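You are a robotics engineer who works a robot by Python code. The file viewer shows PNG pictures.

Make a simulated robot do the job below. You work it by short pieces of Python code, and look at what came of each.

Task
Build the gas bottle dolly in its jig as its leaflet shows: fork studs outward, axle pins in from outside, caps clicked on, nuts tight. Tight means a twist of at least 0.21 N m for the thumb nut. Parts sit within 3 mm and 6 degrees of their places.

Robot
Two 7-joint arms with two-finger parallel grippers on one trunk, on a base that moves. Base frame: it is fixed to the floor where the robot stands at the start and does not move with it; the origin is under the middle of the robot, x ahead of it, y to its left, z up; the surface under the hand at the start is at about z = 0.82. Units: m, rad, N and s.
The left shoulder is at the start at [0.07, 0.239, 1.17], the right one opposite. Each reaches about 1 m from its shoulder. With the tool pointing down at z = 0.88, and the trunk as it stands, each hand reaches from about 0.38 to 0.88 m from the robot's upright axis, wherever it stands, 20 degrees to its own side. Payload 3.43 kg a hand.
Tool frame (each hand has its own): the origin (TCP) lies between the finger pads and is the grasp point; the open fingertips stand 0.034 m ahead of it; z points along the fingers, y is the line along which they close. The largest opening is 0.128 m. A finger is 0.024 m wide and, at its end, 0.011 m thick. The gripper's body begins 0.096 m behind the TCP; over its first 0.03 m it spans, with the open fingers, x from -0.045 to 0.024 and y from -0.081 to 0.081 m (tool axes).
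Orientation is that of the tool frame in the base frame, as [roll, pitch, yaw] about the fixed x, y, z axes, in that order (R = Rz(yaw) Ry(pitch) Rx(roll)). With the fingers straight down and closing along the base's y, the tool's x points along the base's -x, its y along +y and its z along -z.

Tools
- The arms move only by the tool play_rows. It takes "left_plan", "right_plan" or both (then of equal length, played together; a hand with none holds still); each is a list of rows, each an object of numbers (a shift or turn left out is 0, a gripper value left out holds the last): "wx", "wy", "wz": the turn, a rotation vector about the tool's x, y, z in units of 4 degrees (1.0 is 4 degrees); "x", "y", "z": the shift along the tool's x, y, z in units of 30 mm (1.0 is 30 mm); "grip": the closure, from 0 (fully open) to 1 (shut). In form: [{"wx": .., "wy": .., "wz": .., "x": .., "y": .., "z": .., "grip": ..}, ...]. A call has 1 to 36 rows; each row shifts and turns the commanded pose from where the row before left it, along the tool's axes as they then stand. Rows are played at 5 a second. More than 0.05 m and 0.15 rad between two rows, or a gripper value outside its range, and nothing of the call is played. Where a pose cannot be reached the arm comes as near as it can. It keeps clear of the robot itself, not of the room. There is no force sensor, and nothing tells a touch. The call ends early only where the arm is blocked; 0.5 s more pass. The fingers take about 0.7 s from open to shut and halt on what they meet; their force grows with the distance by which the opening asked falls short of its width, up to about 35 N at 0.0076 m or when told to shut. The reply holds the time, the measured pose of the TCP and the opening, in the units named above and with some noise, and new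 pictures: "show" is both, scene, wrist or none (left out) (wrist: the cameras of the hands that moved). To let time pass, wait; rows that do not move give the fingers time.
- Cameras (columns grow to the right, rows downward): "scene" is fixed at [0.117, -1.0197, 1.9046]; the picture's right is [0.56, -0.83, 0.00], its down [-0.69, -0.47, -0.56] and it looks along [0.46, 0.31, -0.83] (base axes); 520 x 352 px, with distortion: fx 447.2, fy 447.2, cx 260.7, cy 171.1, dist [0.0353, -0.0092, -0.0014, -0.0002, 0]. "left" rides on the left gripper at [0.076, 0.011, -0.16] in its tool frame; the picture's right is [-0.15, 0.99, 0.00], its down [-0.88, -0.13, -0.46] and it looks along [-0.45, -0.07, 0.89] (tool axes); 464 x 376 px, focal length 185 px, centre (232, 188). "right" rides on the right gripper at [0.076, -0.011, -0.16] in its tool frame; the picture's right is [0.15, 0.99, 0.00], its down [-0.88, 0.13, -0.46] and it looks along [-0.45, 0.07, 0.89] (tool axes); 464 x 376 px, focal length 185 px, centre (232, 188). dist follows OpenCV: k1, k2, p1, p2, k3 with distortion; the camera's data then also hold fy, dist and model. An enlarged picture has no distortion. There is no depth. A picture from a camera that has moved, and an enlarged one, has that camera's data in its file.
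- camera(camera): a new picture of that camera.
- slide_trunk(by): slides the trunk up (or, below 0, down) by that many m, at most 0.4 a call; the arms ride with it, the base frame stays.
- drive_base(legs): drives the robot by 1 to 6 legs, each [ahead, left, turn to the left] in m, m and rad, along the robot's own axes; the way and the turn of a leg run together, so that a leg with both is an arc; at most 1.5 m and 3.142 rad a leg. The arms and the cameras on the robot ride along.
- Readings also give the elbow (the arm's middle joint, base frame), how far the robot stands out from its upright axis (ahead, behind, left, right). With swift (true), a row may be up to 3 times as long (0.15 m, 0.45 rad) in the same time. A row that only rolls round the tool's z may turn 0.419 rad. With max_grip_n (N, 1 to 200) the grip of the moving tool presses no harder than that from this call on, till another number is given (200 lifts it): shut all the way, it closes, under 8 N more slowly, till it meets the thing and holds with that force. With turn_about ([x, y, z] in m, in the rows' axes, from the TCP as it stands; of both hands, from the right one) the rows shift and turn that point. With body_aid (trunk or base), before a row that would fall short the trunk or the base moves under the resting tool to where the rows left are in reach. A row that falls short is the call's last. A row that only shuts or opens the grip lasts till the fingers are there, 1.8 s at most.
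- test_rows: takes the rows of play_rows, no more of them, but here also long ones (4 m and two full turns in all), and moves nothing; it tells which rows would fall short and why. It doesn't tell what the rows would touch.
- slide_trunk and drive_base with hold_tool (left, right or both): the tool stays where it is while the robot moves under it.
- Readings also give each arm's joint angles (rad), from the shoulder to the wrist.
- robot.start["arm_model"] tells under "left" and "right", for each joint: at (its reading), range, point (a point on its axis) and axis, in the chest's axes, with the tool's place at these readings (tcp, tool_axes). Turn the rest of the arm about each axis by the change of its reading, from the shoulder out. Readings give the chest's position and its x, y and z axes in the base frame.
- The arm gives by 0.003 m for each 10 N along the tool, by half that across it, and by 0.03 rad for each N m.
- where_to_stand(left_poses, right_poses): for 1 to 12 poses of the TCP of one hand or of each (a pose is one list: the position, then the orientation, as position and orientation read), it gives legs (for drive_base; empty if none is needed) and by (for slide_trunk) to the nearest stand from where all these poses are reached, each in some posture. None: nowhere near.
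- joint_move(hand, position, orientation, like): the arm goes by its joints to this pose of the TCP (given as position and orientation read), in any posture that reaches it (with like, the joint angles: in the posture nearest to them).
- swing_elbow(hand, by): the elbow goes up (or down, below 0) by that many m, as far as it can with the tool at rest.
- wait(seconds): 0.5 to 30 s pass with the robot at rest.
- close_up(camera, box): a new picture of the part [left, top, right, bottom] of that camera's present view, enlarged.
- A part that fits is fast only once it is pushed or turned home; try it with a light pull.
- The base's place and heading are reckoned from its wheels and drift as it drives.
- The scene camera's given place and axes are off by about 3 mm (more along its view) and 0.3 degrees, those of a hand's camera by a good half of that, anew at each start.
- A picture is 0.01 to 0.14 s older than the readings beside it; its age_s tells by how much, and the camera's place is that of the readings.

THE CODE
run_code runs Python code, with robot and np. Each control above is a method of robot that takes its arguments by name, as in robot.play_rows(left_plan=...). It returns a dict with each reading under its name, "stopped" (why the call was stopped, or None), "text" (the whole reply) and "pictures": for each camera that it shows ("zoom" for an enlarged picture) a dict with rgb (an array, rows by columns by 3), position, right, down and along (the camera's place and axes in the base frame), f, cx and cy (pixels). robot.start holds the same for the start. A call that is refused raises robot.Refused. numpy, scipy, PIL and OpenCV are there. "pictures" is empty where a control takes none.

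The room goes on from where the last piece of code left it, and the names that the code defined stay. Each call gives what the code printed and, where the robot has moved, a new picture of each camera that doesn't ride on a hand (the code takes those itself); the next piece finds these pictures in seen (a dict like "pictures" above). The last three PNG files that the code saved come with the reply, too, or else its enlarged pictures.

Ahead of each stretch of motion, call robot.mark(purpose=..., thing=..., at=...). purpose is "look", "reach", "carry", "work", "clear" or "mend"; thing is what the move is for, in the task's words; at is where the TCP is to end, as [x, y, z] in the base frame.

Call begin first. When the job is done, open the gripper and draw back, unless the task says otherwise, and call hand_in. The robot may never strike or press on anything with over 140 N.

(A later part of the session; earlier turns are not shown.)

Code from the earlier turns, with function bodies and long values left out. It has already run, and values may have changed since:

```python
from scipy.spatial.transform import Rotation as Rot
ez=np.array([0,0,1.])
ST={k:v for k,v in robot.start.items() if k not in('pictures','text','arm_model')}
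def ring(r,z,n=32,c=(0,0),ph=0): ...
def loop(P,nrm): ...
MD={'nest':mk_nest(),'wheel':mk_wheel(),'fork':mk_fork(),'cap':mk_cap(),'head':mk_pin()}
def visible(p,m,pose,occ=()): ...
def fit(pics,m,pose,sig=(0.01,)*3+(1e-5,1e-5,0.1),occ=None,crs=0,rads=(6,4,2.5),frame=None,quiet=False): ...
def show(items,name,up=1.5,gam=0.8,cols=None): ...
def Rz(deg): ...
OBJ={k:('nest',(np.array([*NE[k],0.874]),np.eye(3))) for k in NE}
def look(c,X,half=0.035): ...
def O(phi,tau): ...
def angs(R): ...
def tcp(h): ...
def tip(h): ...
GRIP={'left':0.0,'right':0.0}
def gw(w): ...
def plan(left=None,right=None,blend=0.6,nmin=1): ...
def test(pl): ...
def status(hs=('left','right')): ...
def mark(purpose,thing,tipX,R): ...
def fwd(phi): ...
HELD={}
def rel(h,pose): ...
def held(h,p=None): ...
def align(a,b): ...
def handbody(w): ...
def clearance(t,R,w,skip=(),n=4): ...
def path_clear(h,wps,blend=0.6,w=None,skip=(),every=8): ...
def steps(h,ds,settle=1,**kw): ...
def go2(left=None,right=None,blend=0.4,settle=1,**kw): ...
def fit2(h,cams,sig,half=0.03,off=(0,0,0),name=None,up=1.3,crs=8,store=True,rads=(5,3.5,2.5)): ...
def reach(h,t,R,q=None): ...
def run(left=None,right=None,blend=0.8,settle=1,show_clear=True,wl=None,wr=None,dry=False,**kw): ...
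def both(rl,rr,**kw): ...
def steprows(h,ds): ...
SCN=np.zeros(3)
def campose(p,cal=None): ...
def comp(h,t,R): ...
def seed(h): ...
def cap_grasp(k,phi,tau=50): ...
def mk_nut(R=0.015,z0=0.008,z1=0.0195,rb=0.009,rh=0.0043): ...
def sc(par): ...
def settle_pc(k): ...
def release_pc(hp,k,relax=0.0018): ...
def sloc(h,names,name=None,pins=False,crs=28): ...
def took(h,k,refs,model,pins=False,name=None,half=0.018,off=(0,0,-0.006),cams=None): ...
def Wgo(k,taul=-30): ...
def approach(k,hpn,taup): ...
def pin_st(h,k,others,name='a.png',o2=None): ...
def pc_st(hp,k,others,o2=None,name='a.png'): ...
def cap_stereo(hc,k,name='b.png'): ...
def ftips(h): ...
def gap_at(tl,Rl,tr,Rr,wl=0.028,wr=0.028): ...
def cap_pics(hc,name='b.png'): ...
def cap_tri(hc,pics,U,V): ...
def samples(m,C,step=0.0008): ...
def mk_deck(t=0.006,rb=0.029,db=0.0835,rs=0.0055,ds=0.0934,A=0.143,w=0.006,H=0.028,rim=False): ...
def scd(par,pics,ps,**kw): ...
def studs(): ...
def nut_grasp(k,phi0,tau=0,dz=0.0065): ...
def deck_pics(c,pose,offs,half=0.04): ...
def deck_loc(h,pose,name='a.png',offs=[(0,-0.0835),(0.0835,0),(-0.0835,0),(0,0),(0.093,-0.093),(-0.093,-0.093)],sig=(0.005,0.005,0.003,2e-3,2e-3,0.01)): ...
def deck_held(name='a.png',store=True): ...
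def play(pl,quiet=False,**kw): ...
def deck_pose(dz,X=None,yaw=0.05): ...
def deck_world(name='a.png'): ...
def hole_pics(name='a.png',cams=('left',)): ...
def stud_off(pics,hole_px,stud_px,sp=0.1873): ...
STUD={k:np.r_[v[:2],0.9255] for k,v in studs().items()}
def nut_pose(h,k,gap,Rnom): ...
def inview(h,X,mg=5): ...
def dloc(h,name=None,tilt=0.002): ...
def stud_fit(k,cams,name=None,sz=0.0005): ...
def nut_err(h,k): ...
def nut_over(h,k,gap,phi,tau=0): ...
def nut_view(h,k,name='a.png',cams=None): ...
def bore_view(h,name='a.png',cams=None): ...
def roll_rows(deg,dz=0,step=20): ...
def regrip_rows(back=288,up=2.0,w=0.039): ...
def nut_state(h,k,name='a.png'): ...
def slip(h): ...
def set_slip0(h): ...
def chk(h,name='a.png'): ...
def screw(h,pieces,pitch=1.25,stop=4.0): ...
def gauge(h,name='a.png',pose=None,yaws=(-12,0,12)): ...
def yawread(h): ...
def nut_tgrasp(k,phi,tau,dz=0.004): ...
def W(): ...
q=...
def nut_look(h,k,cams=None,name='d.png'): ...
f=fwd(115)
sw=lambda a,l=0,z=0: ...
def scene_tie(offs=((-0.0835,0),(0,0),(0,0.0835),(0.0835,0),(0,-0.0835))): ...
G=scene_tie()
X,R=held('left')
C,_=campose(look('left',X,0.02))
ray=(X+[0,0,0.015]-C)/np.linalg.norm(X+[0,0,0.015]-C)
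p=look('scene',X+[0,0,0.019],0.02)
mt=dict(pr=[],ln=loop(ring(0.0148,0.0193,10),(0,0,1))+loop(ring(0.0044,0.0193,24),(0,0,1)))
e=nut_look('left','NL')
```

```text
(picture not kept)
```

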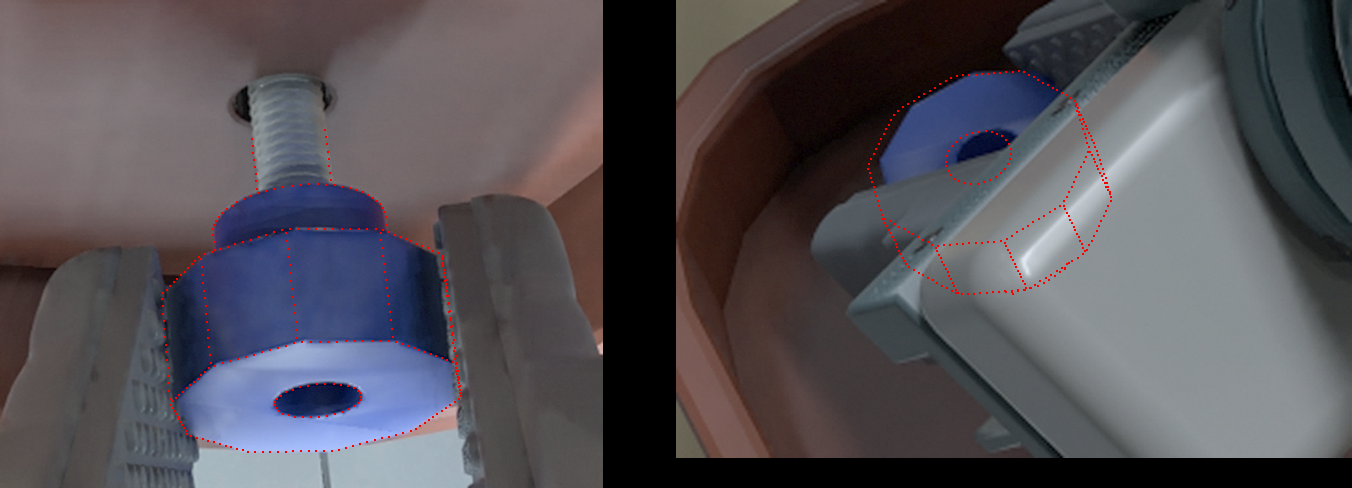

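```python
def circle(c=(0.5,-0.3),r=1.5,n=8,dz=-0.7,f=f):
    l=np.array([-f[1],f[0]]);P=[np.zeros(2)]+[np.array(c)+r*np.array([np.cos(a),-np.sin(a)]) for a in np.arange(n+1)*2*np.pi/n]+[np.array(c)]
    return [tuple(f[:2]*(b-a)[0]+l*(b-a)[1])+(dz/(len(P)-1),) for a,b in zip(P[:-1],P[1:])]
steps('left',circle(),settle=1,quiet=True)
e=nut_look('left','NL');print('along',e@f*1e3,'across',e@[-f[1],f[0],0]*1e3)
```

```text
dloc left [194, 106, 93] med 0.55 deck seen off by [ 0.31 -1.72 -1.14] shot [ 0.7 -0.7  1.1  0.4 -0.6  3.6]
  fit n [221] med px 0.54
  held n4 shift(tool,mm) [-0.07 -0.05 -0.04] turn(tool,deg) [ 0.06 -0.06  0.13]
nut bottom - stud tip [-0.19  2.06 -1.53] tilt [ 0.29 -0.08] yaw 116.7 hand [115.27  44.91  -0.03] open 0.027 j7 0.35
along 1.951239662681316 across -0.70126959205069
at 412 s; pictures: scene, z.png, d.png
```

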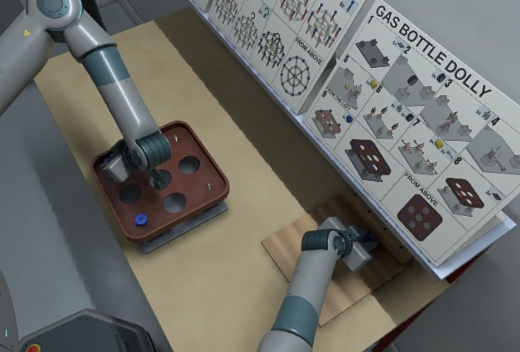

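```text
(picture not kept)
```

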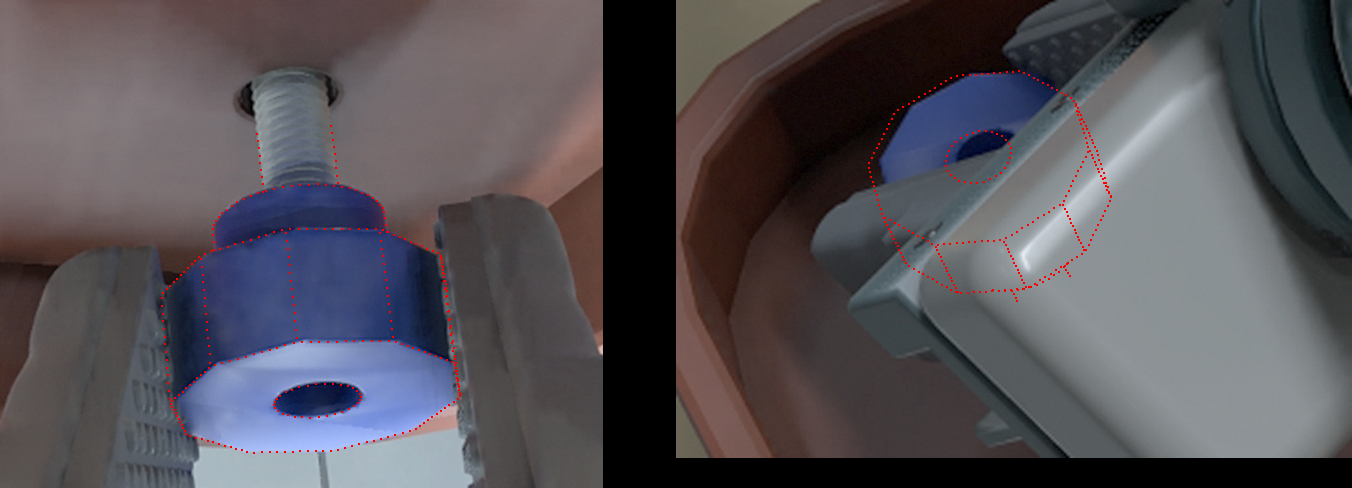

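```python
steps('left',[sw(0.6,0,-1.2),sw(0,0,-1.6)],settle=1,quiet=True)
e=nut_look('left','NL');print('along',e@f*1e3,'across',e@[-f[1],f[0],0]*1e3)
```

```text
dloc left [197, 102, 91] med 0.56 deck seen off by [ 0.55 -2.05 -1.64] shot [ 0.5 -0.5  1.6  0.8 -0.8  4.5]
  fit n [226] med px 0.54
  held n4 shift(tool,mm) [0.02 0.07 0.05] turn(tool,deg) [0.13 0.01 0.21]
nut bottom - stud tip [-0.53  1.99 -5.49] tilt [ 0.37 -0.06] yaw 116.4 hand [115.22  44.94   0.  ] open 0.027 j7 0.36
along 2.0296154091975844 across -0.360045050761431
at 413 s; pictures: scene, z.png, d.png
```

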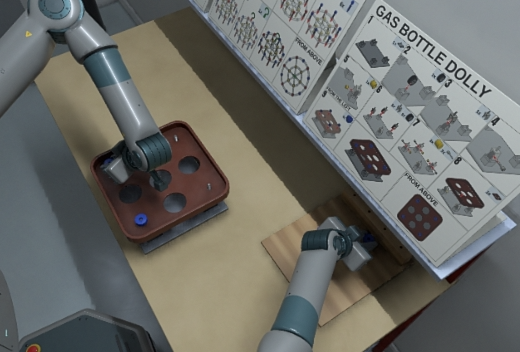

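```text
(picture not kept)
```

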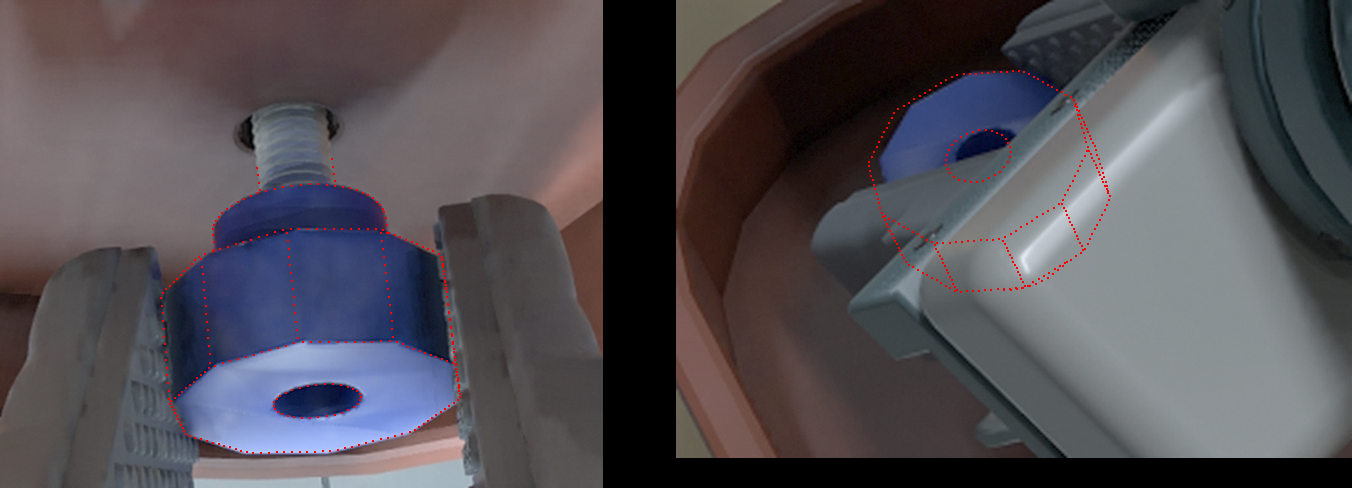

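```python
steps('left',[(0,0,-2.5),(0,0,-2.5),(0,0,-2.3)],settle=1,quiet=True)
e=nut_look('left','NL');print('along',e@f*1e3,'across',e@[-f[1],f[0],0]*1e3)
for phi in(180,230,250,265,275):
    if phi==180:q=np.array(ST['left_joint angles'])
    e_,q=reach('left',STUD['NL']+[0,0,-0.005],O(phi,0),q=q);print(phi,e_,q)
for phi in(90,0,-40,-55,-65):
    e_,q=reach('left',STUD['NL']+[0,0,-0.005],O(phi,0),q=q);print(phi,e_,q)
for phi in(0,15,30,45,60):
    t,R=nut_pose('right','FR',-0.011,O(phi,44));e_,q=reach('right',t,R,q=[1.6,0.5,-1.7,1.9,-2.0,1.0,-2.0]);print('FR',phi,e_,q,clearance(t,R,0.039,skip=('FFR',),n=3),gap_at(STUD['NL']+[0,0,-0.005],O(255,0),t,R,0.04,0.04))
```

```text
dloc left [173, 104, 88] med 0.51 deck seen off by [-0.18 -3.26 -0.28] shot [ 1.1  0.8  0.3  0.  -0.8  3. ]
  fit n [222] med px 0.55
  held n4 shift(tool,mm) [-0.07 -0.04 -0.02] turn(tool,deg) [ 0.15 -0.12  0.11]
nut bottom - stud tip [ -1.06   2.41 -11.58] tilt [ 0.34 -0.21] yaw 116.3 hand [115.27  44.94  -0.07] open 0.027 j7 0.36
along 2.6354961201836735 across -0.058598497351585836
180 0.1 [ 1.83  1.13 -1.8   2.42 -1.49  1.5   1.37]
230 0.1 [ 1.76  1.13 -1.71  2.41 -1.49  1.53  2.24]
250 0.1 [ 1.75  1.13 -1.69  2.41 -1.5   1.54  2.59]
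265 0.1 [ 1.76  1.13 -1.71  2.41 -1.49  1.54  2.85]
275 16.8 [ 1.78  1.13 -1.74  2.41 -1.49  1.52  2.97]
90 925.3 [ 2.09  1.07 -2.12  2.4  -1.46  1.35  2.97]
0 454.3 [ 2.17  1.06 -2.22  2.41 -1.46  1.29  2.97]
-40 248.8 [ 2.    1.1  -2.    2.41 -1.48  1.4   2.97]
-55 171.8 [ 1.91  1.12 -1.89  2.41 -1.48  1.45  2.97]
-65 120.2 [ 1.86  1.12 -1.84  2.41 -1.49  1.48  2.97]
FR 0 0.0 [ 1.77 -0.04 -1.9   1.89 -2.24  1.44 -1.15] [(3.1, 'deck', 3), (15.7, 'WFR', 2), (25.3, 'PFR', 2)] 37
FR 15 0.1 [ 1.69  0.1  -1.83  1.97 -2.36  1.32 -1.42] [(3.0, 'deck', 3), (15.2, 'WFR', 0), (23.9, 'CFR', 0)] 62
FR 30 0.1 [ 1.6   0.23 -1.74  2.   -2.38  1.16 -1.76] [(2.4, 'deck', 2), (15.5, 'WFR', 0), (24.8, 'CFR', 0)] 83
FR 45 0.0 [ 1.59  0.32 -1.73  1.97 -2.27  0.93 -2.11] [(2.6, 'deck', 3), (15.1, 'WFR', 0), (26.9, 'PFR', 0)] 92
FR 60 0.1 [ 1.69  0.35 -1.86  1.88 -1.99  0.61 -2.5 ] [(2.6, 'deck', 3), (15.4, 'WFR', 0), (26.9, 'PFR', 0)] 103
at 414 s; pictures: scene, z.png, d.png
```

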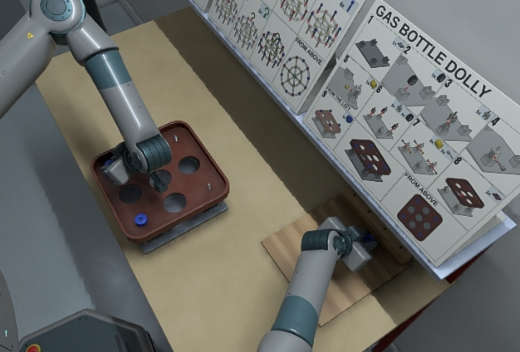

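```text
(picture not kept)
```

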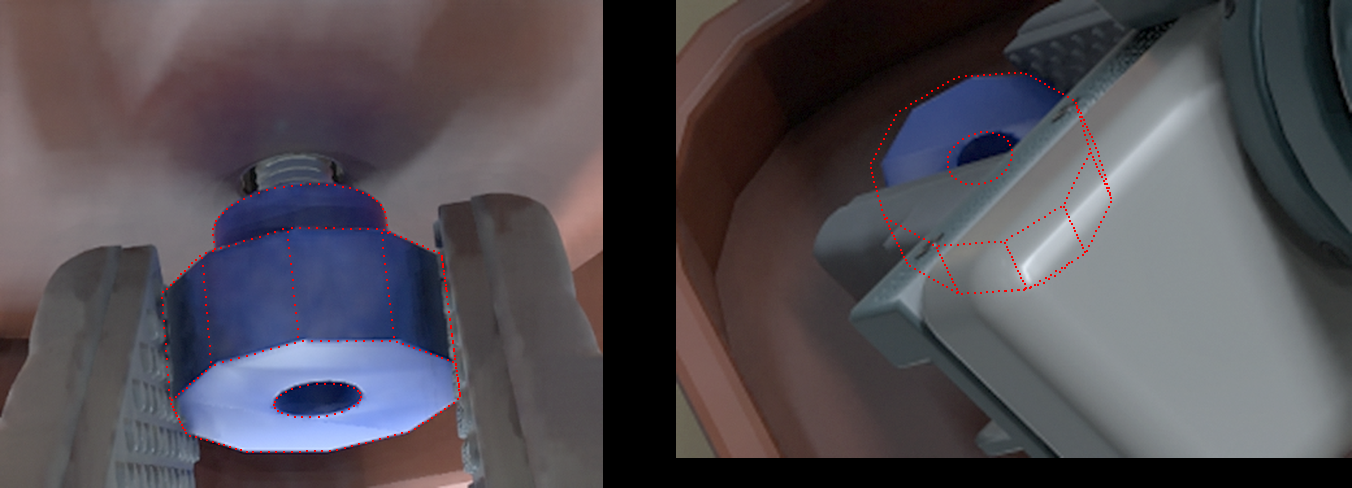

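```python
Xn,Rn_=held('left');HELD.pop('left');OBJ['NNL']=('nut',(np.r_[STUD['NL'][:2],STUD['NL'][2]-0.0107],align(Rn_[:,2],ez)@Rn_))
def W():
    tl,Rl=tip('left');tr,Rr=tip('right');c=OBJ['NNL'][1][0]
    wl=[(tl+[0,0,0.008]-Rl[:,2]*0.004,Rl,None,0.2),(c+[0,0,0.04],O(125,36),0.04,0.6),(c+[0,0,0.047],O(175,10),0.042),(c+[0,0,0.043],O(225,0),0.042),(c+[0,0,0.036],O(262,0),0.042,0.8)]
    hn,Rhn=nut_pose('right','FR',0.03,O(45,44))
    wr=[(tr+[-0.008,0,0.015],Rr,None,0.2),(tr+[-0.07,0.0,0.08],Rr,None,0.6),(np.array([0.82,-0.50,1.0]),O(18,42),None,0.7),(np.array([0.74,-0.33,1.01]),O(40,44),None,0.7),(comp('right',hn,Rhn),Rhn,None,0.35)]
    return wl,wr
wl,wr=W();g_=GRIP['left'];GRIP['left']=gw(0.037);run(wl,wr,dry=True,wr=0.028);GRIP['left']=g_
```

```text
left: 4:NNL0/999 4:NNL0/999 4:NNL0/999 6:NNL2/999 11:NNL0/999 13:NNL0/999 17:NNL0/999 20:NNL0/999 23:NNL0/999 24:NNL0/999 24:NNL0/999 24:NNL0/999 23:NNL0/999 22:NNL0/999 20:NNL0/999 18:NNL0/999 17:NNL0/999 16:NNL0/999
right: 24:rack2/14rack 26:rack2/14rack 24:rack2/21rack 39:rack2/43rack 43:n20/57n2 57:n20/75n2 69:shelf5/96n2 75:shelf5/117n2 88:shelf4/136n2 90:deck1/103deck 54:deck0/62deck 47:deck0/64deck 44:deck0/61deck 32:deck2/44deck 23:deck2/32deck 23:deck2/31FFR
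gap [275, 274, 278, 285, 300, 307, 302, 274, 236, 186, 144, 130, 131, 130]
test 27 rows: every row is in reach
at 414 s; pictures: scene
```

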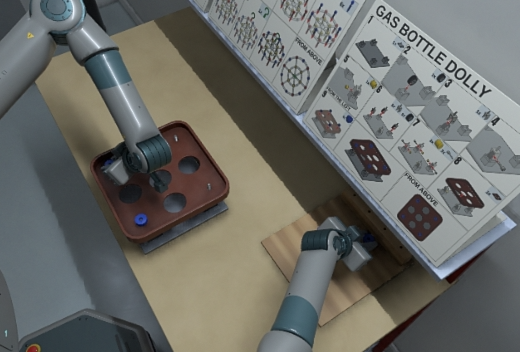

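```python
mark('carry','thumb nut',*nut_pose('right','FR',-0.011,O(45,44)))
play({'left_plan':steprows('left',[(0,0,0.8)])+[dict(grip=gw(0.037))]},quiet=True)
wl,wr=W();run(wl,wr,show_clear=False)
dloc('left',name=None);dloc('right',name='c.png')
fit2('right',['right'],(0.0005,0.0003,0.0005,0.01,0.01,0.03),half=0.024,off=(0,0,0.010),crs=12)
ps,pp=stud_fit('FR',['right'],sz=1e-5);STUD['FR']=ps[0].copy();e=nut_err('right','FR')
X,R=held('right');pics=[look(c,X-[0,0,0.012],0.04) for c in('right','scene')]
show([(q,[(MD['nut'],(X,R)),(MD['stud'],(STUD['FR'],np.eye(3)))]) for q in pics],'b.png',up=1.4,gam=0.7)
d,pn=gauge('left',name='d.png',pose=OBJ['NNL'][1]);print(pn[0]-OBJ['NNL'][1][0],inview('left',X))
```

```text
gap [276, 274, 278, 284, 299, 306, 301, 275, 236, 186, 144, 131, 131, 130]
test 27 rows: every row is in reach
left tip [ 0.5414 -0.1103  0.9524] [-98.07   0.24  -0.27] open 0.0421 q [ 2.21  1.07 -2.18  2.42 -1.4   1.34  2.76] elb [0.43 0.2  1.3 ]
right tip [ 0.7311 -0.2914  0.9662] [44.77 44.39  0.1 ] open 0.027 q [ 1.61  0.32 -1.66  1.98 -2.21  0.98 -2.13] elb [ 0.56 -0.76  1.19]
  dloc left [68, 97, 47, 124] med 0.67 deck seen off by [-1.15  1.55  1.1 ] shot [ 0.7 -4.2 -1.1 -0.2  0.1  4.9]
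  dloc right [175, 96, 106, 127, 142] med 0.37 deck seen off by [ 0.62 -2.81  0.85] shot [ 1.3  2.2 -0.9  0.1 -1.5  3.7]
  fit n [252] med px 0.48
  held n3 shift(tool,mm) [-0.02  0.1  -0.08] turn(tool,deg) [-0.11 -0.29  0.04]
  stud FR ['right'] [54] off [-0.13  0.35  0.  ]
nut bottom - stud tip [ 0.87  4.35 27.9 ] tilt [-0.33 -0.44] yaw 32.5 hand [44.98 44.46  0.04] open 0.027 j7 -2.13
  gauge: tip 8.50 mm under top; fit 133; in hand [ 4.58 -1.39 36.94] nut yaw mod 36: 4.8
[-0.0006 -0.0004 -0.0023] True
at 421 s; pictures: scene, c.png, b.png, d.png
```

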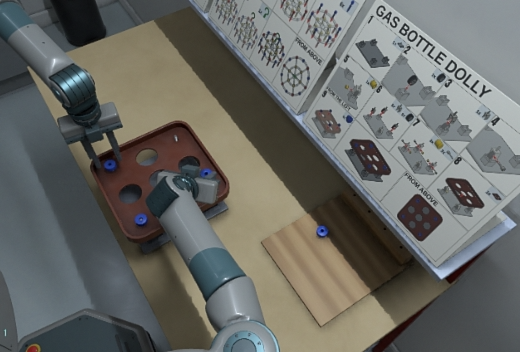

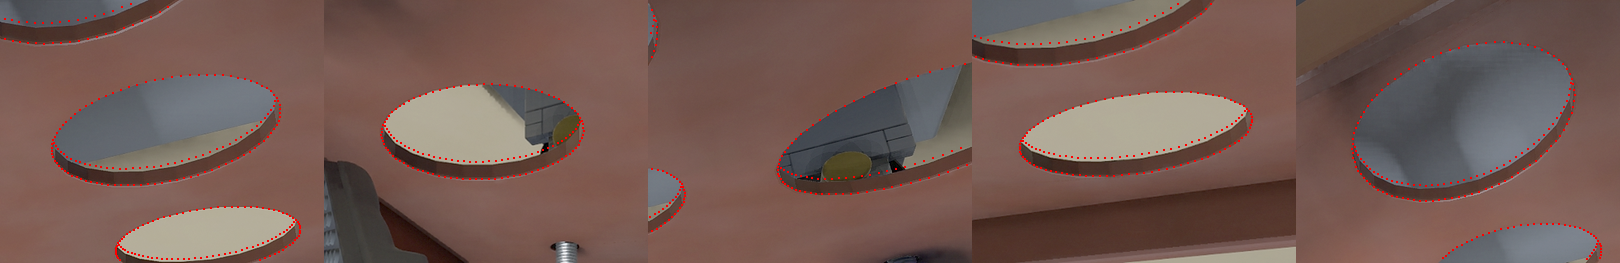

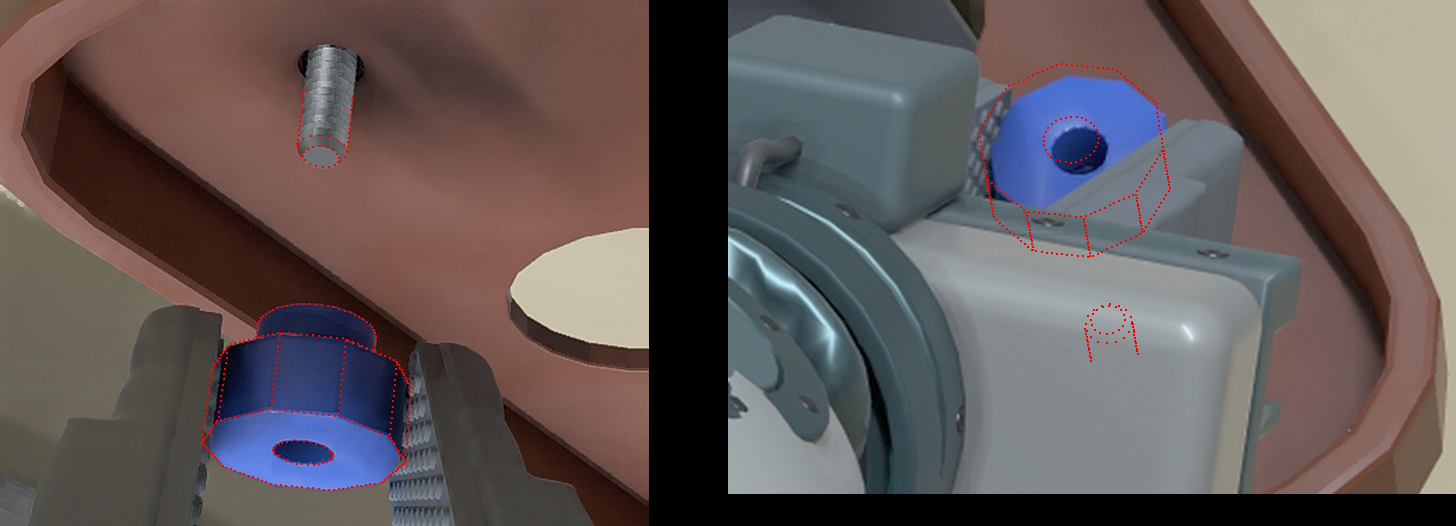

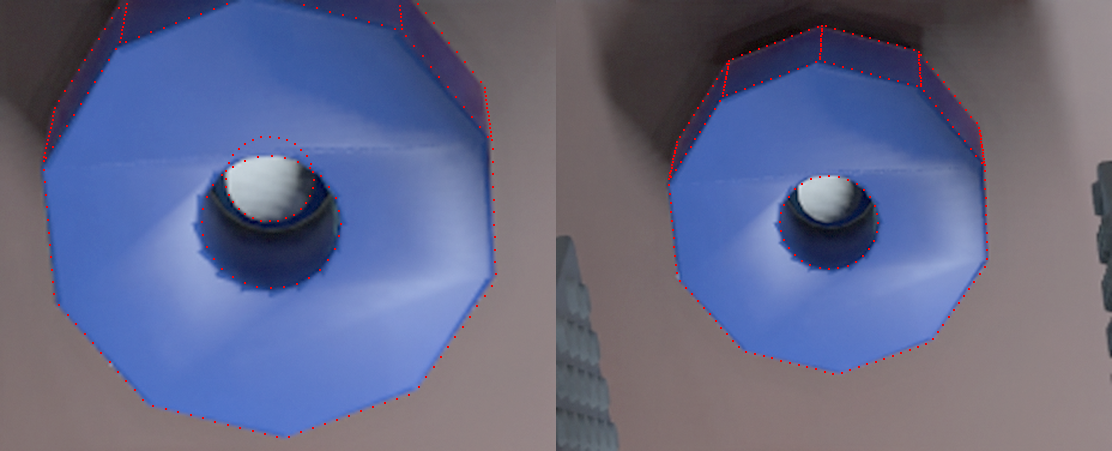

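```python
G=scene_tie();X,R=held('right');C,_=campose(look('right',X,0.02));ray=(X+[0,0,0.015]-C)/np.linalg.norm(X+[0,0,0.015]-C);print(ray)
p=look('scene',X+[0,0,0.019],0.02);pl_=look('left',X+[0,0,0.0],0.05)
mt=dict(pr=[],ln=loop(ring(0.0148,0.0193,10),(0,0,1))+loop(ring(0.0044,0.0193,24),(0,0,1)))
show([(p,[(mt,G(X+ray*d,R))]) for d in(-0.004,-0.002,0)]+[(pl_,[(MD['nut'],(X,R)),(MD['stud'],(STUD['FR'],np.eye(3)))])],'d.png',up=1.2,gam=0.6,cols=2)
```

```text
scene sees deck off by [ 0.5  -0.04  0.  ] [ 0.    0.   -0.21] [46, 17, 96, 46]
[ 0.6086  0.6917 -0.3889]
at 421 s; pictures: b.png, d.png
```

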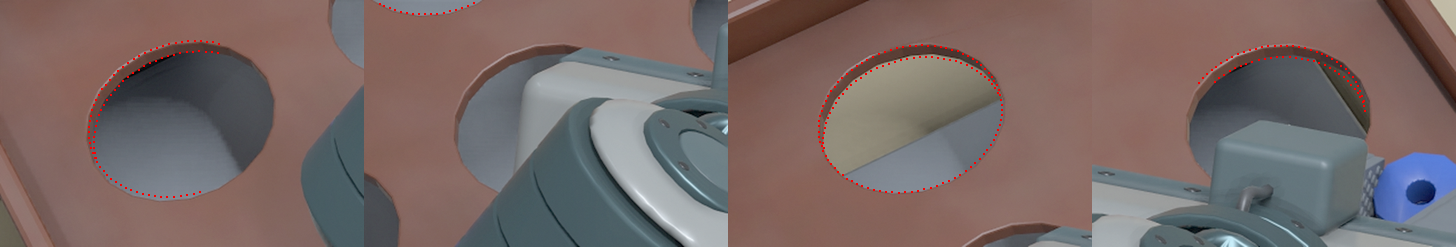

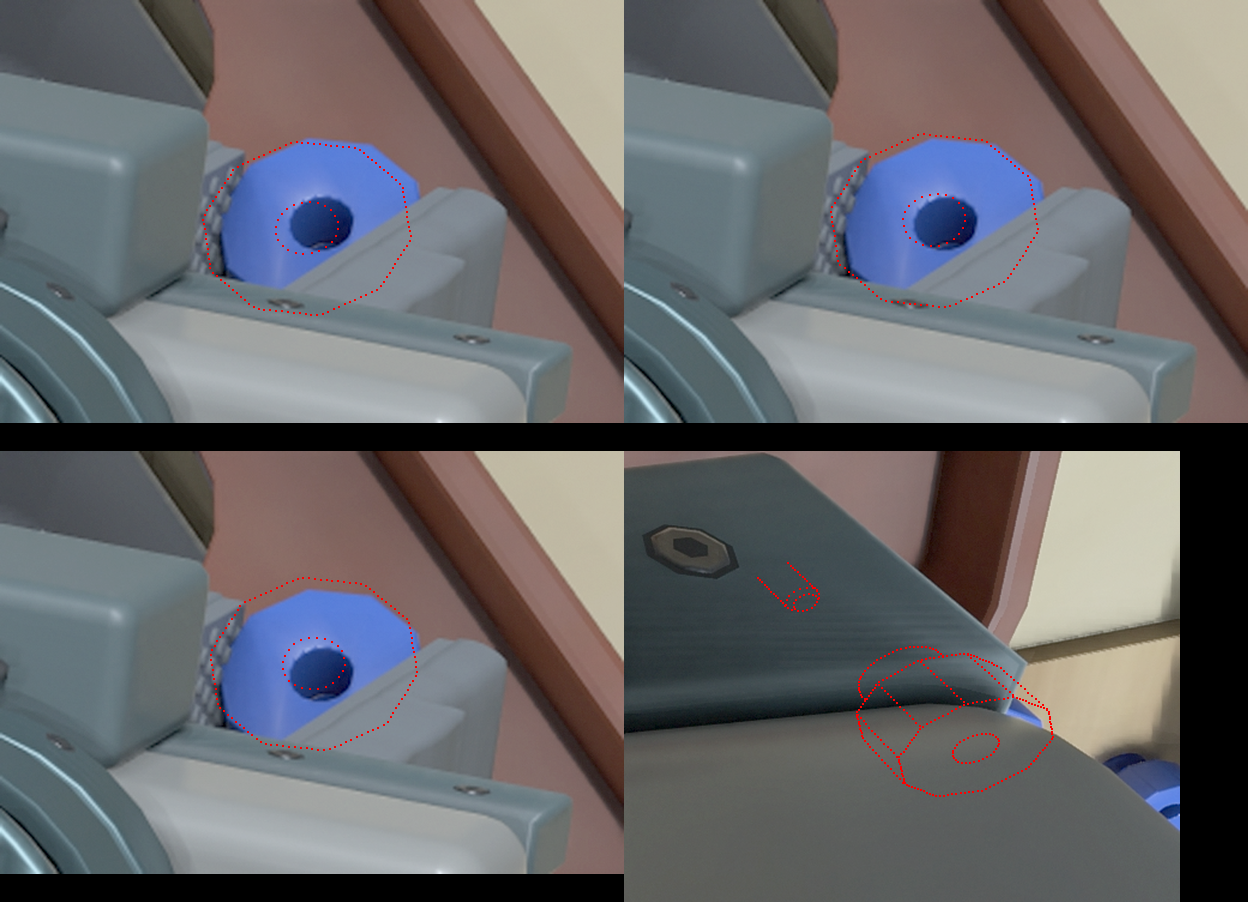

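```python
fr=fwd(45);t,R=nut_pose('right','FR',0.0015,O(45,44));t=t+fr*0.0016
tl_=pn[0]+[0,0,0.0053]
go2([(tl_+[0,0,0.015],O(262,0),0.042,0.35),(tl_,O(262,0),0.042,0.25)],[(t+[0,0,0.012],R,None,0.4),(t,R,None,0.2)],settle=2,quiet=True)
def alac(e,f):print('  along %.2f across %.2f z %.2f'%(e@f*1e3,e@[-f[1],f[0],0]*1e3,e[2]*1e3))
e=nut_look('right','FR');alac(e,fr)
dloc('left');d,pn=gauge('left',name='b.png',pose=pn);print(angs(tip('left')[1]))
```

```text
dloc right [205, 67, 142, 134, 163] med 0.36 deck seen off by [ 1.26 -3.49 -0.8 ] shot [ 1.1  2.6  0.7  1.1 -0.8  5.1]
  fit n [252] med px 0.46
  held n3 shift(tool,mm) [-0.04  0.01  0.02] turn(tool,deg) [-0.09 -0.11  0.01]
nut bottom - stud tip [1.   0.42 2.36] tilt [ 0.   -0.09] yaw 32.5 hand [44.98 43.87 -0.05] open 0.027 j7 -2.13
  along 1.00 across -0.41 z 2.36
  dloc left [45, 65, 20, 112] med 0.62 deck seen off by [-0.83  0.3   0.67] shot [ 0.7 -3.  -0.4 -0.4  1.1  3.9]
  gauge: tip 8.30 mm under top; fit 164; in hand [ 2.28 -0.23  6.87] nut yaw mod 36: 5.5
[-97.84  -0.1   -0.03]
at 423 s; pictures: scene, d.png, z.png, b.png
```

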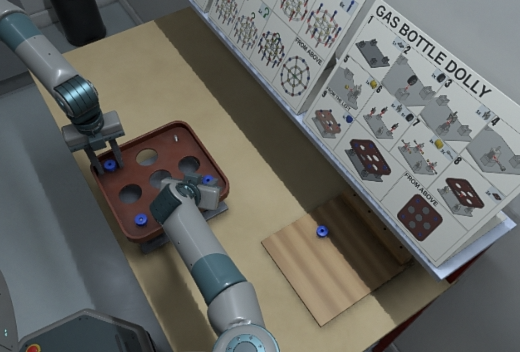

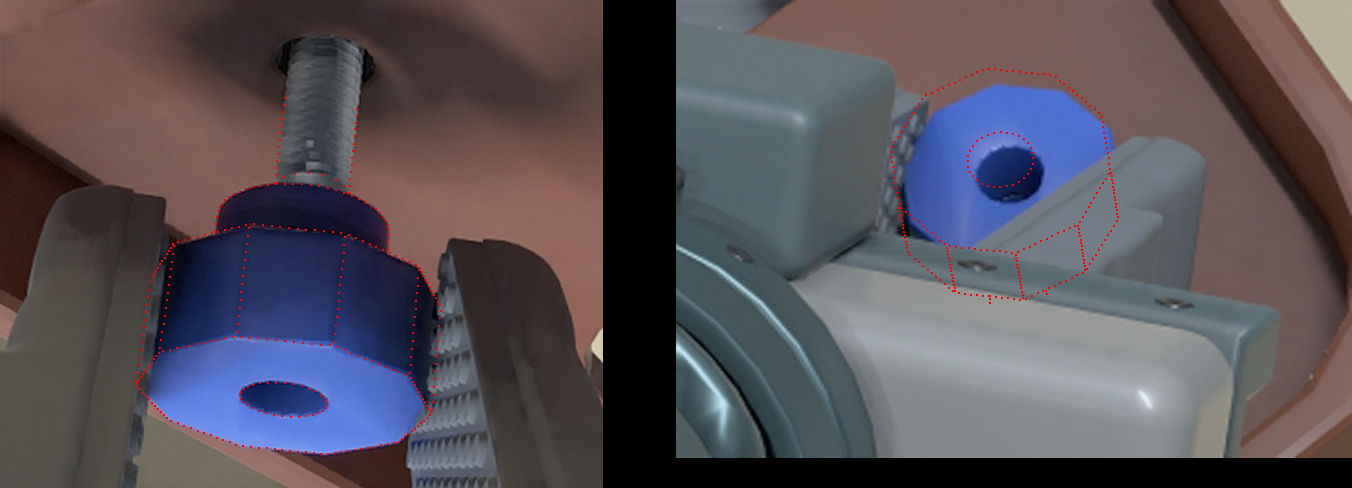

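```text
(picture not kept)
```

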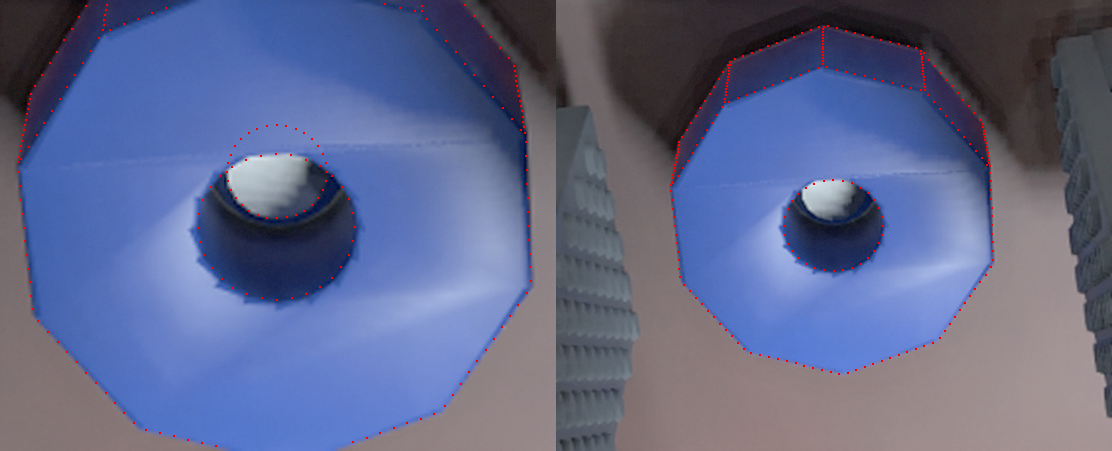

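```python
swf=lambda f,a,l=0,z=0:tuple(f[:2]*a+np.array([-f[1],f[0]])*l)+(z,)
both([dict(x=2.2/30,y=-0.1/30,z=1.0/30),{},{},{},{}],steprows('right',[swf(fr,0.9,0.4,-1.2),(0,0,-1.7),(0,0,-1.8)]))
play({'left_plan':[dict(grip=1.0)]},quiet=True,max_grip_n=20)
e=nut_look('right','FR');alac(e,fr)
dloc('left');HELD['left']=('n4',MD['nut'],rel('left',pn));OBJ.pop('NNL');d=chk('left','b.png')
```

```text
dloc right [205, 64, 140, 130, 160] med 0.34 deck seen off by [ 0.94 -4.12 -0.29] shot [ 1.5  3.3  0.5  0.  -0.4  5. ]
  fit n [257] med px 0.48
  held n3 shift(tool,mm) [-0.01  0.01  0.04] turn(tool,deg) [-0.02 -0.02  0.06]
nut bottom - stud tip [ 1.51  0.94 -1.14] tilt [ 0.01 -0.14] yaw 32.5 hand [44.99 43.88 -0.06] open 0.027 j7 -2.13
  along 1.73 across -0.40 z -1.14
  dloc left [52, 63, 110] med 0.59 deck seen off by [-0.92  0.57 -0.08] shot [ 0.6 -3.2  0.2 -0.6 -0.   3.4]
  gauge: tip 8.45 mm under top; fit 125; in hand [-0.3   0.03  6.75] nut yaw mod 36: 6.0
  slip -147.9 open 0.0282 j7 2.77 hand [-98.12   0.12  -0.02]
at 425 s; pictures: scene, d.png, z.png, b.png
```

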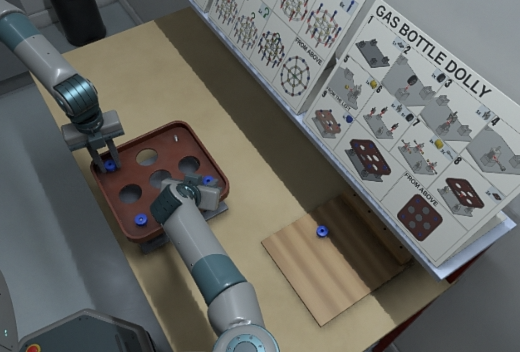

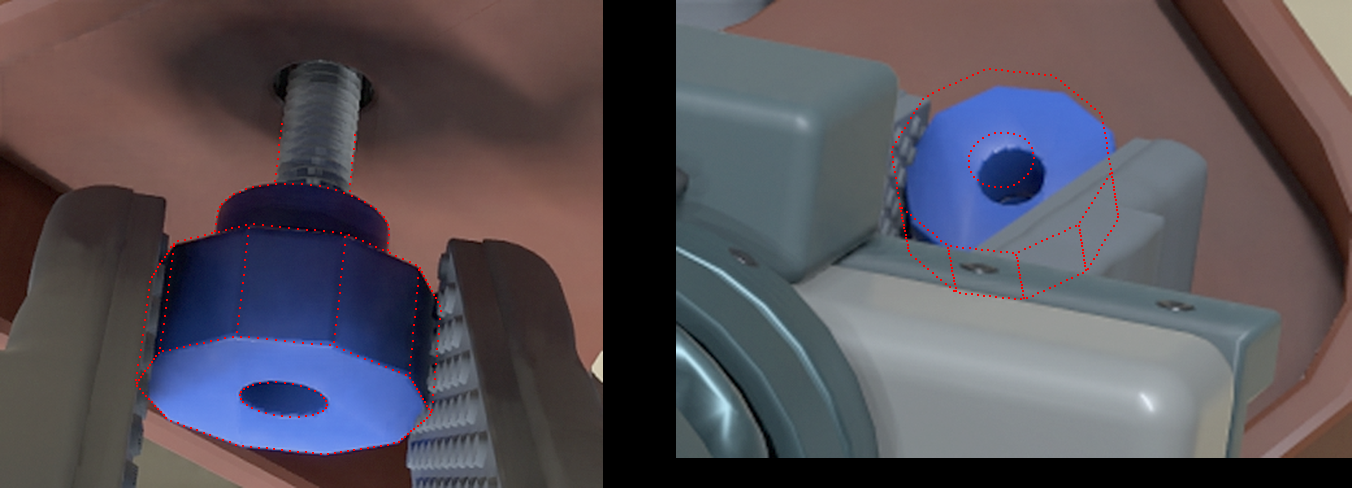

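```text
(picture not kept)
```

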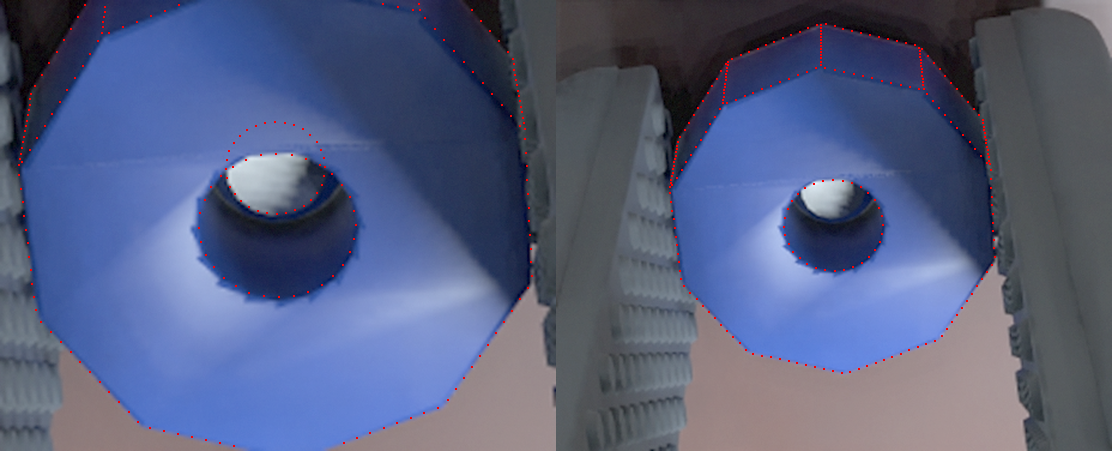

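```python
steps('right',circle(c=(0.3,0.4),r=1.4,dz=-0.5,f=fr)+[(0,0,-1.2),(0,0,-1.3)],settle=1,quiet=True)
e=nut_look('right','FR');alac(e,fr)
```

```text
dloc right [207, 60, 148, 133, 167] med 0.34 deck seen off by [ 1.1  -3.85  0.29] shot [ 1.3  3.  -0.1  0.  -0.9  5.2]
  fit n [261] med px 0.50
  held n3 shift(tool,mm) [-0.02 -0.    0.03] turn(tool,deg) [-0.03 -0.03 -0.06]
nut bottom - stud tip [ 1.1   2.66 -3.64] tilt [-0.07 -0.08] yaw 32.5 hand [44.94 43.87 -0.14] open 0.027 j7 -2.11
  along 2.66 across 1.10 z -3.64
at 428 s; pictures: scene, z.png, d.png
```

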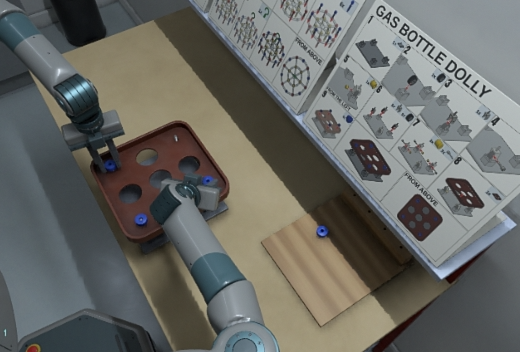

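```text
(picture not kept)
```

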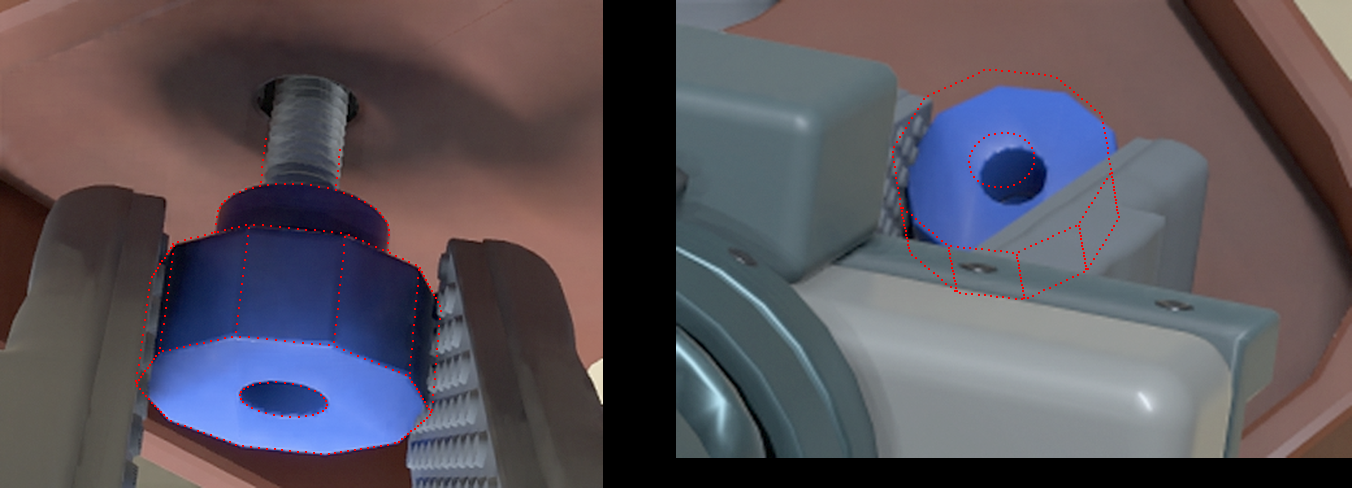

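```python
steps('right',[swf(fr,0.3,0,-2.2),(0,0,-2.3)],settle=1,quiet=True)
e=nut_look('right','FR');alac(e,fr)
```

```text
dloc right [207, 57, 155, 132, 168] med 0.36 deck seen off by [-0.01 -3.81 -0.07] shot [ 2.5  2.9  0.3  0.6 -0.5  4.9]
  fit n [255] med px 0.50
  held n3 shift(tool,mm) [-0.01  0.    0.04] turn(tool,deg) [ 0.02 -0.01 -0.01]
nut bottom - stud tip [ 0.94  2.56 -8.66] tilt [-0.1  -0.02] yaw 32.4 hand [44.87 43.84 -0.17] open 0.027 j7 -2.10
  along 2.47 across 1.15 z -8.66
at 428 s; pictures: scene, z.png, d.png
```

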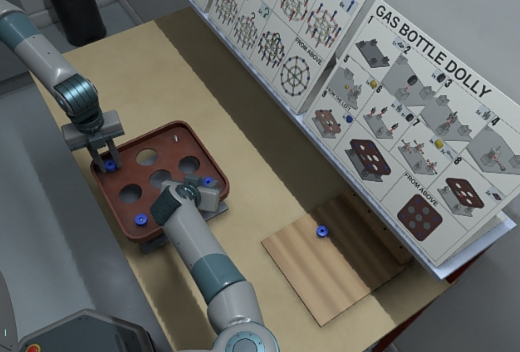

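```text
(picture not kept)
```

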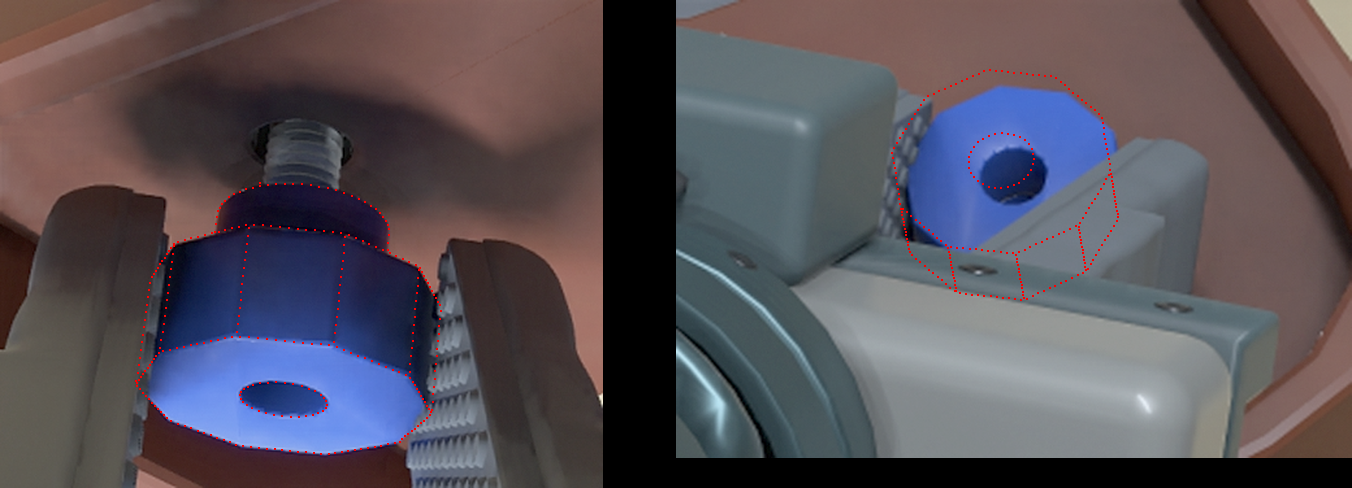

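```python
steps('right',[(0,0,-1.8),(0,0,-1.6)],settle=0,quiet=True)
Xn,Rn_=held('right');HELD.pop('right');OBJ['NFR']=('nut',(np.r_[STUD['FR'][:2]+[-0.0003,0.0005],STUD['FR'][2]-0.0107],align(Rn_[:,2],ez)@Rn_))
mark('work','thumb nut',OBJ['NFR'][1][0]+[0,0,0.006],O(52,0))
both([dict(z=1.2/30),dict(z=1.2/30)],[{},dict(grip=gw(0.036))])
seed('right');tr,Rr=tip('right');c=OBJ['NFR'][1][0]
wr=[(tr+[0,0,0.008]-Rr[:,2]*0.004,Rr,None,0.2),(c+[0,0,0.04],O(46,34),0.04,0.6),(c+[0,0,0.043],O(50,10),0.042,0.8),(c+[0,0,0.032],O(52,0),0.042,0.6)]
path_clear('right',wr,every=32,blend=0.8)
pr=plan(None,wr,0.8)['right_plan'];print(len(pr));test({'right_plan':pr})
both(roll_rows(315,1.0,step=22.5)+[{}],pr+[{}])
d=chk('left','b.png');status()
dloc('right');d,pnr=gauge('right',name='d.png',pose=OBJ['NFR'][1])
```

```text
0:NFR0/999 0:NFR0/999 1:NFR0/999 7:NFR0/999 13:NFR2/999 17:NFR0/999 18:NFR0/999 13:NFR2/999 12:NFR2/999
13
test 13 rows: every row is in reach
  gauge: tip 7.45 mm under top; fit 114; in hand [0.34 0.03 6.05] nut yaw mod 36: 22.8
  slip -140.1 open 0.0273 j7 -2.71 hand [-53.14   0.22   0.18]
left tip [ 0.5412 -0.1057  0.9187] [-53.14   0.22   0.18] open 0.0273 q [ 2.03  1.12 -2.07  2.43 -1.52  1.37 -2.71] elb [0.43 0.21 1.26]
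right tip [ 0.7262 -0.2957  0.9475] [52.16  0.02 -0.12] open 0.0408 q [ 1.76 -0.06 -1.73  1.28 -1.35  1.46 -2.83] elb [ 0.58 -0.6   1.25]
  dloc right [123, 29, 104, 83, 135] med 0.55 deck seen off by [ 0.7  -2.22  0.89] shot [ 1.1  1.8 -0.9  0.8  0.1  3.4]
  gauge: tip 8.65 mm under top; fit 175; in hand [-1.24 -1.55 32.21] nut yaw mod 36: 32.6
at 433 s; pictures: scene, b.png, z.png, d.png
```

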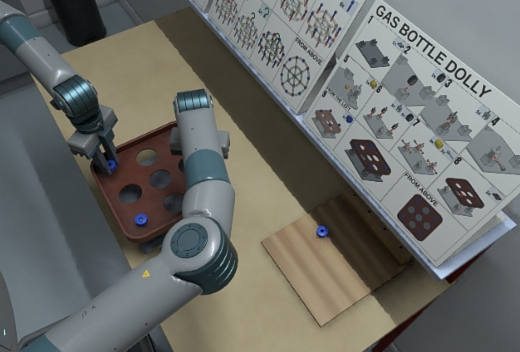

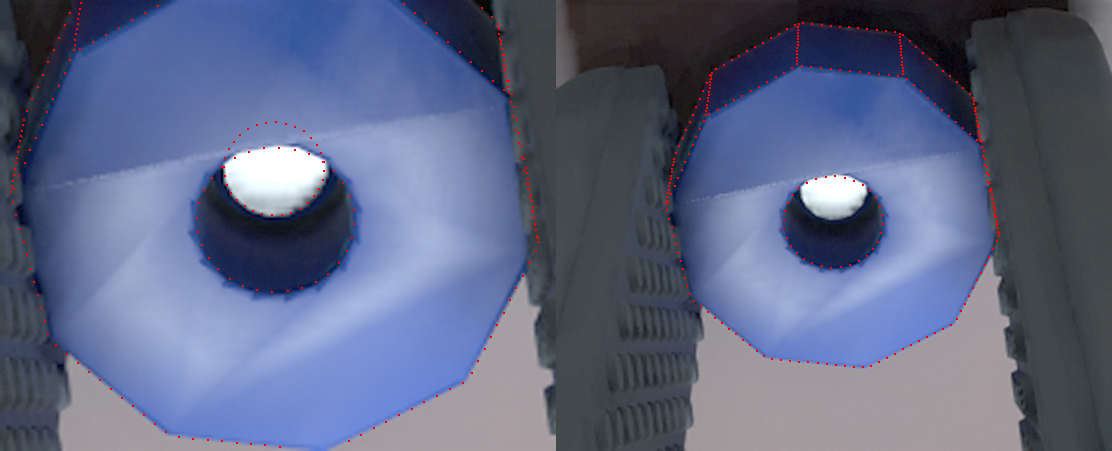

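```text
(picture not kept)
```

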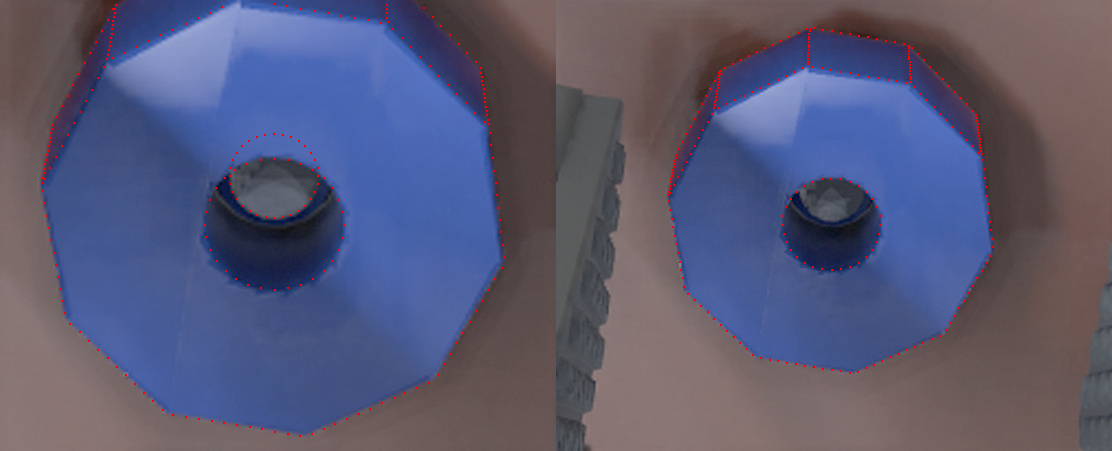

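```python
tr_=pnr[0]+[0,0,0.0048]-O(52,0)@[0,0.00045,0]
pr=plan(None,[(tr_+[0,0,0.012],O(52,0),0.042,0.25),(tr_,O(52,0),0.042,0.15)],0.4)['right_plan']
both([dict(z=-2.0/30),dict(grip=gw(0.039))]+roll_rows(-315,0,step=23.9)+[{}],[{},{}]+pr)
dloc('right');d,pnr=gauge('right',name='d.png',pose=pnr);print(angs(tip('right')[1]))
Xl,Rl_=OBJ.get('NNL',(0,None))[1] or held('left')
k_,m_,(x_,R_)=HELD['left'];HELD['left']=(k_,m_,(x_,Rz(-315)@R_));d=chk('left','b.png')
```

```text
dloc right [124, 99, 67, 132] med 0.51 deck seen off by [ 1.9  -2.09  0.32] shot [-0.3  1.6 -0.   0.5 -0.8  2.8]
  gauge: tip 8.60 mm under top; fit 171; in hand [-1.02  0.8   4.8 ] nut yaw mod 36: 32.5
[51.82 -0.1  -0.  ]
  gauge: tip 7.40 mm under top; fit 143; in hand [-0.22  0.25  4.78] nut yaw mod 36: 19.9
  slip -169.7 open 0.0394 j7 2.78 hand [-98.4   -0.    -0.03]
at 437 s; pictures: scene, z.png, d.png, b.png
```

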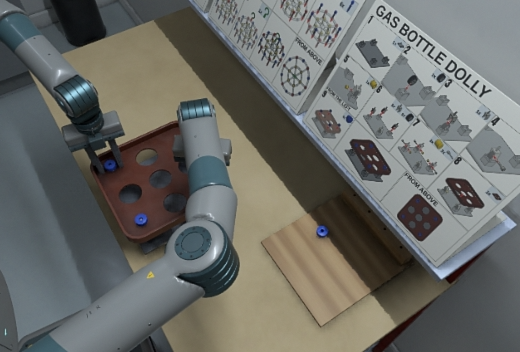

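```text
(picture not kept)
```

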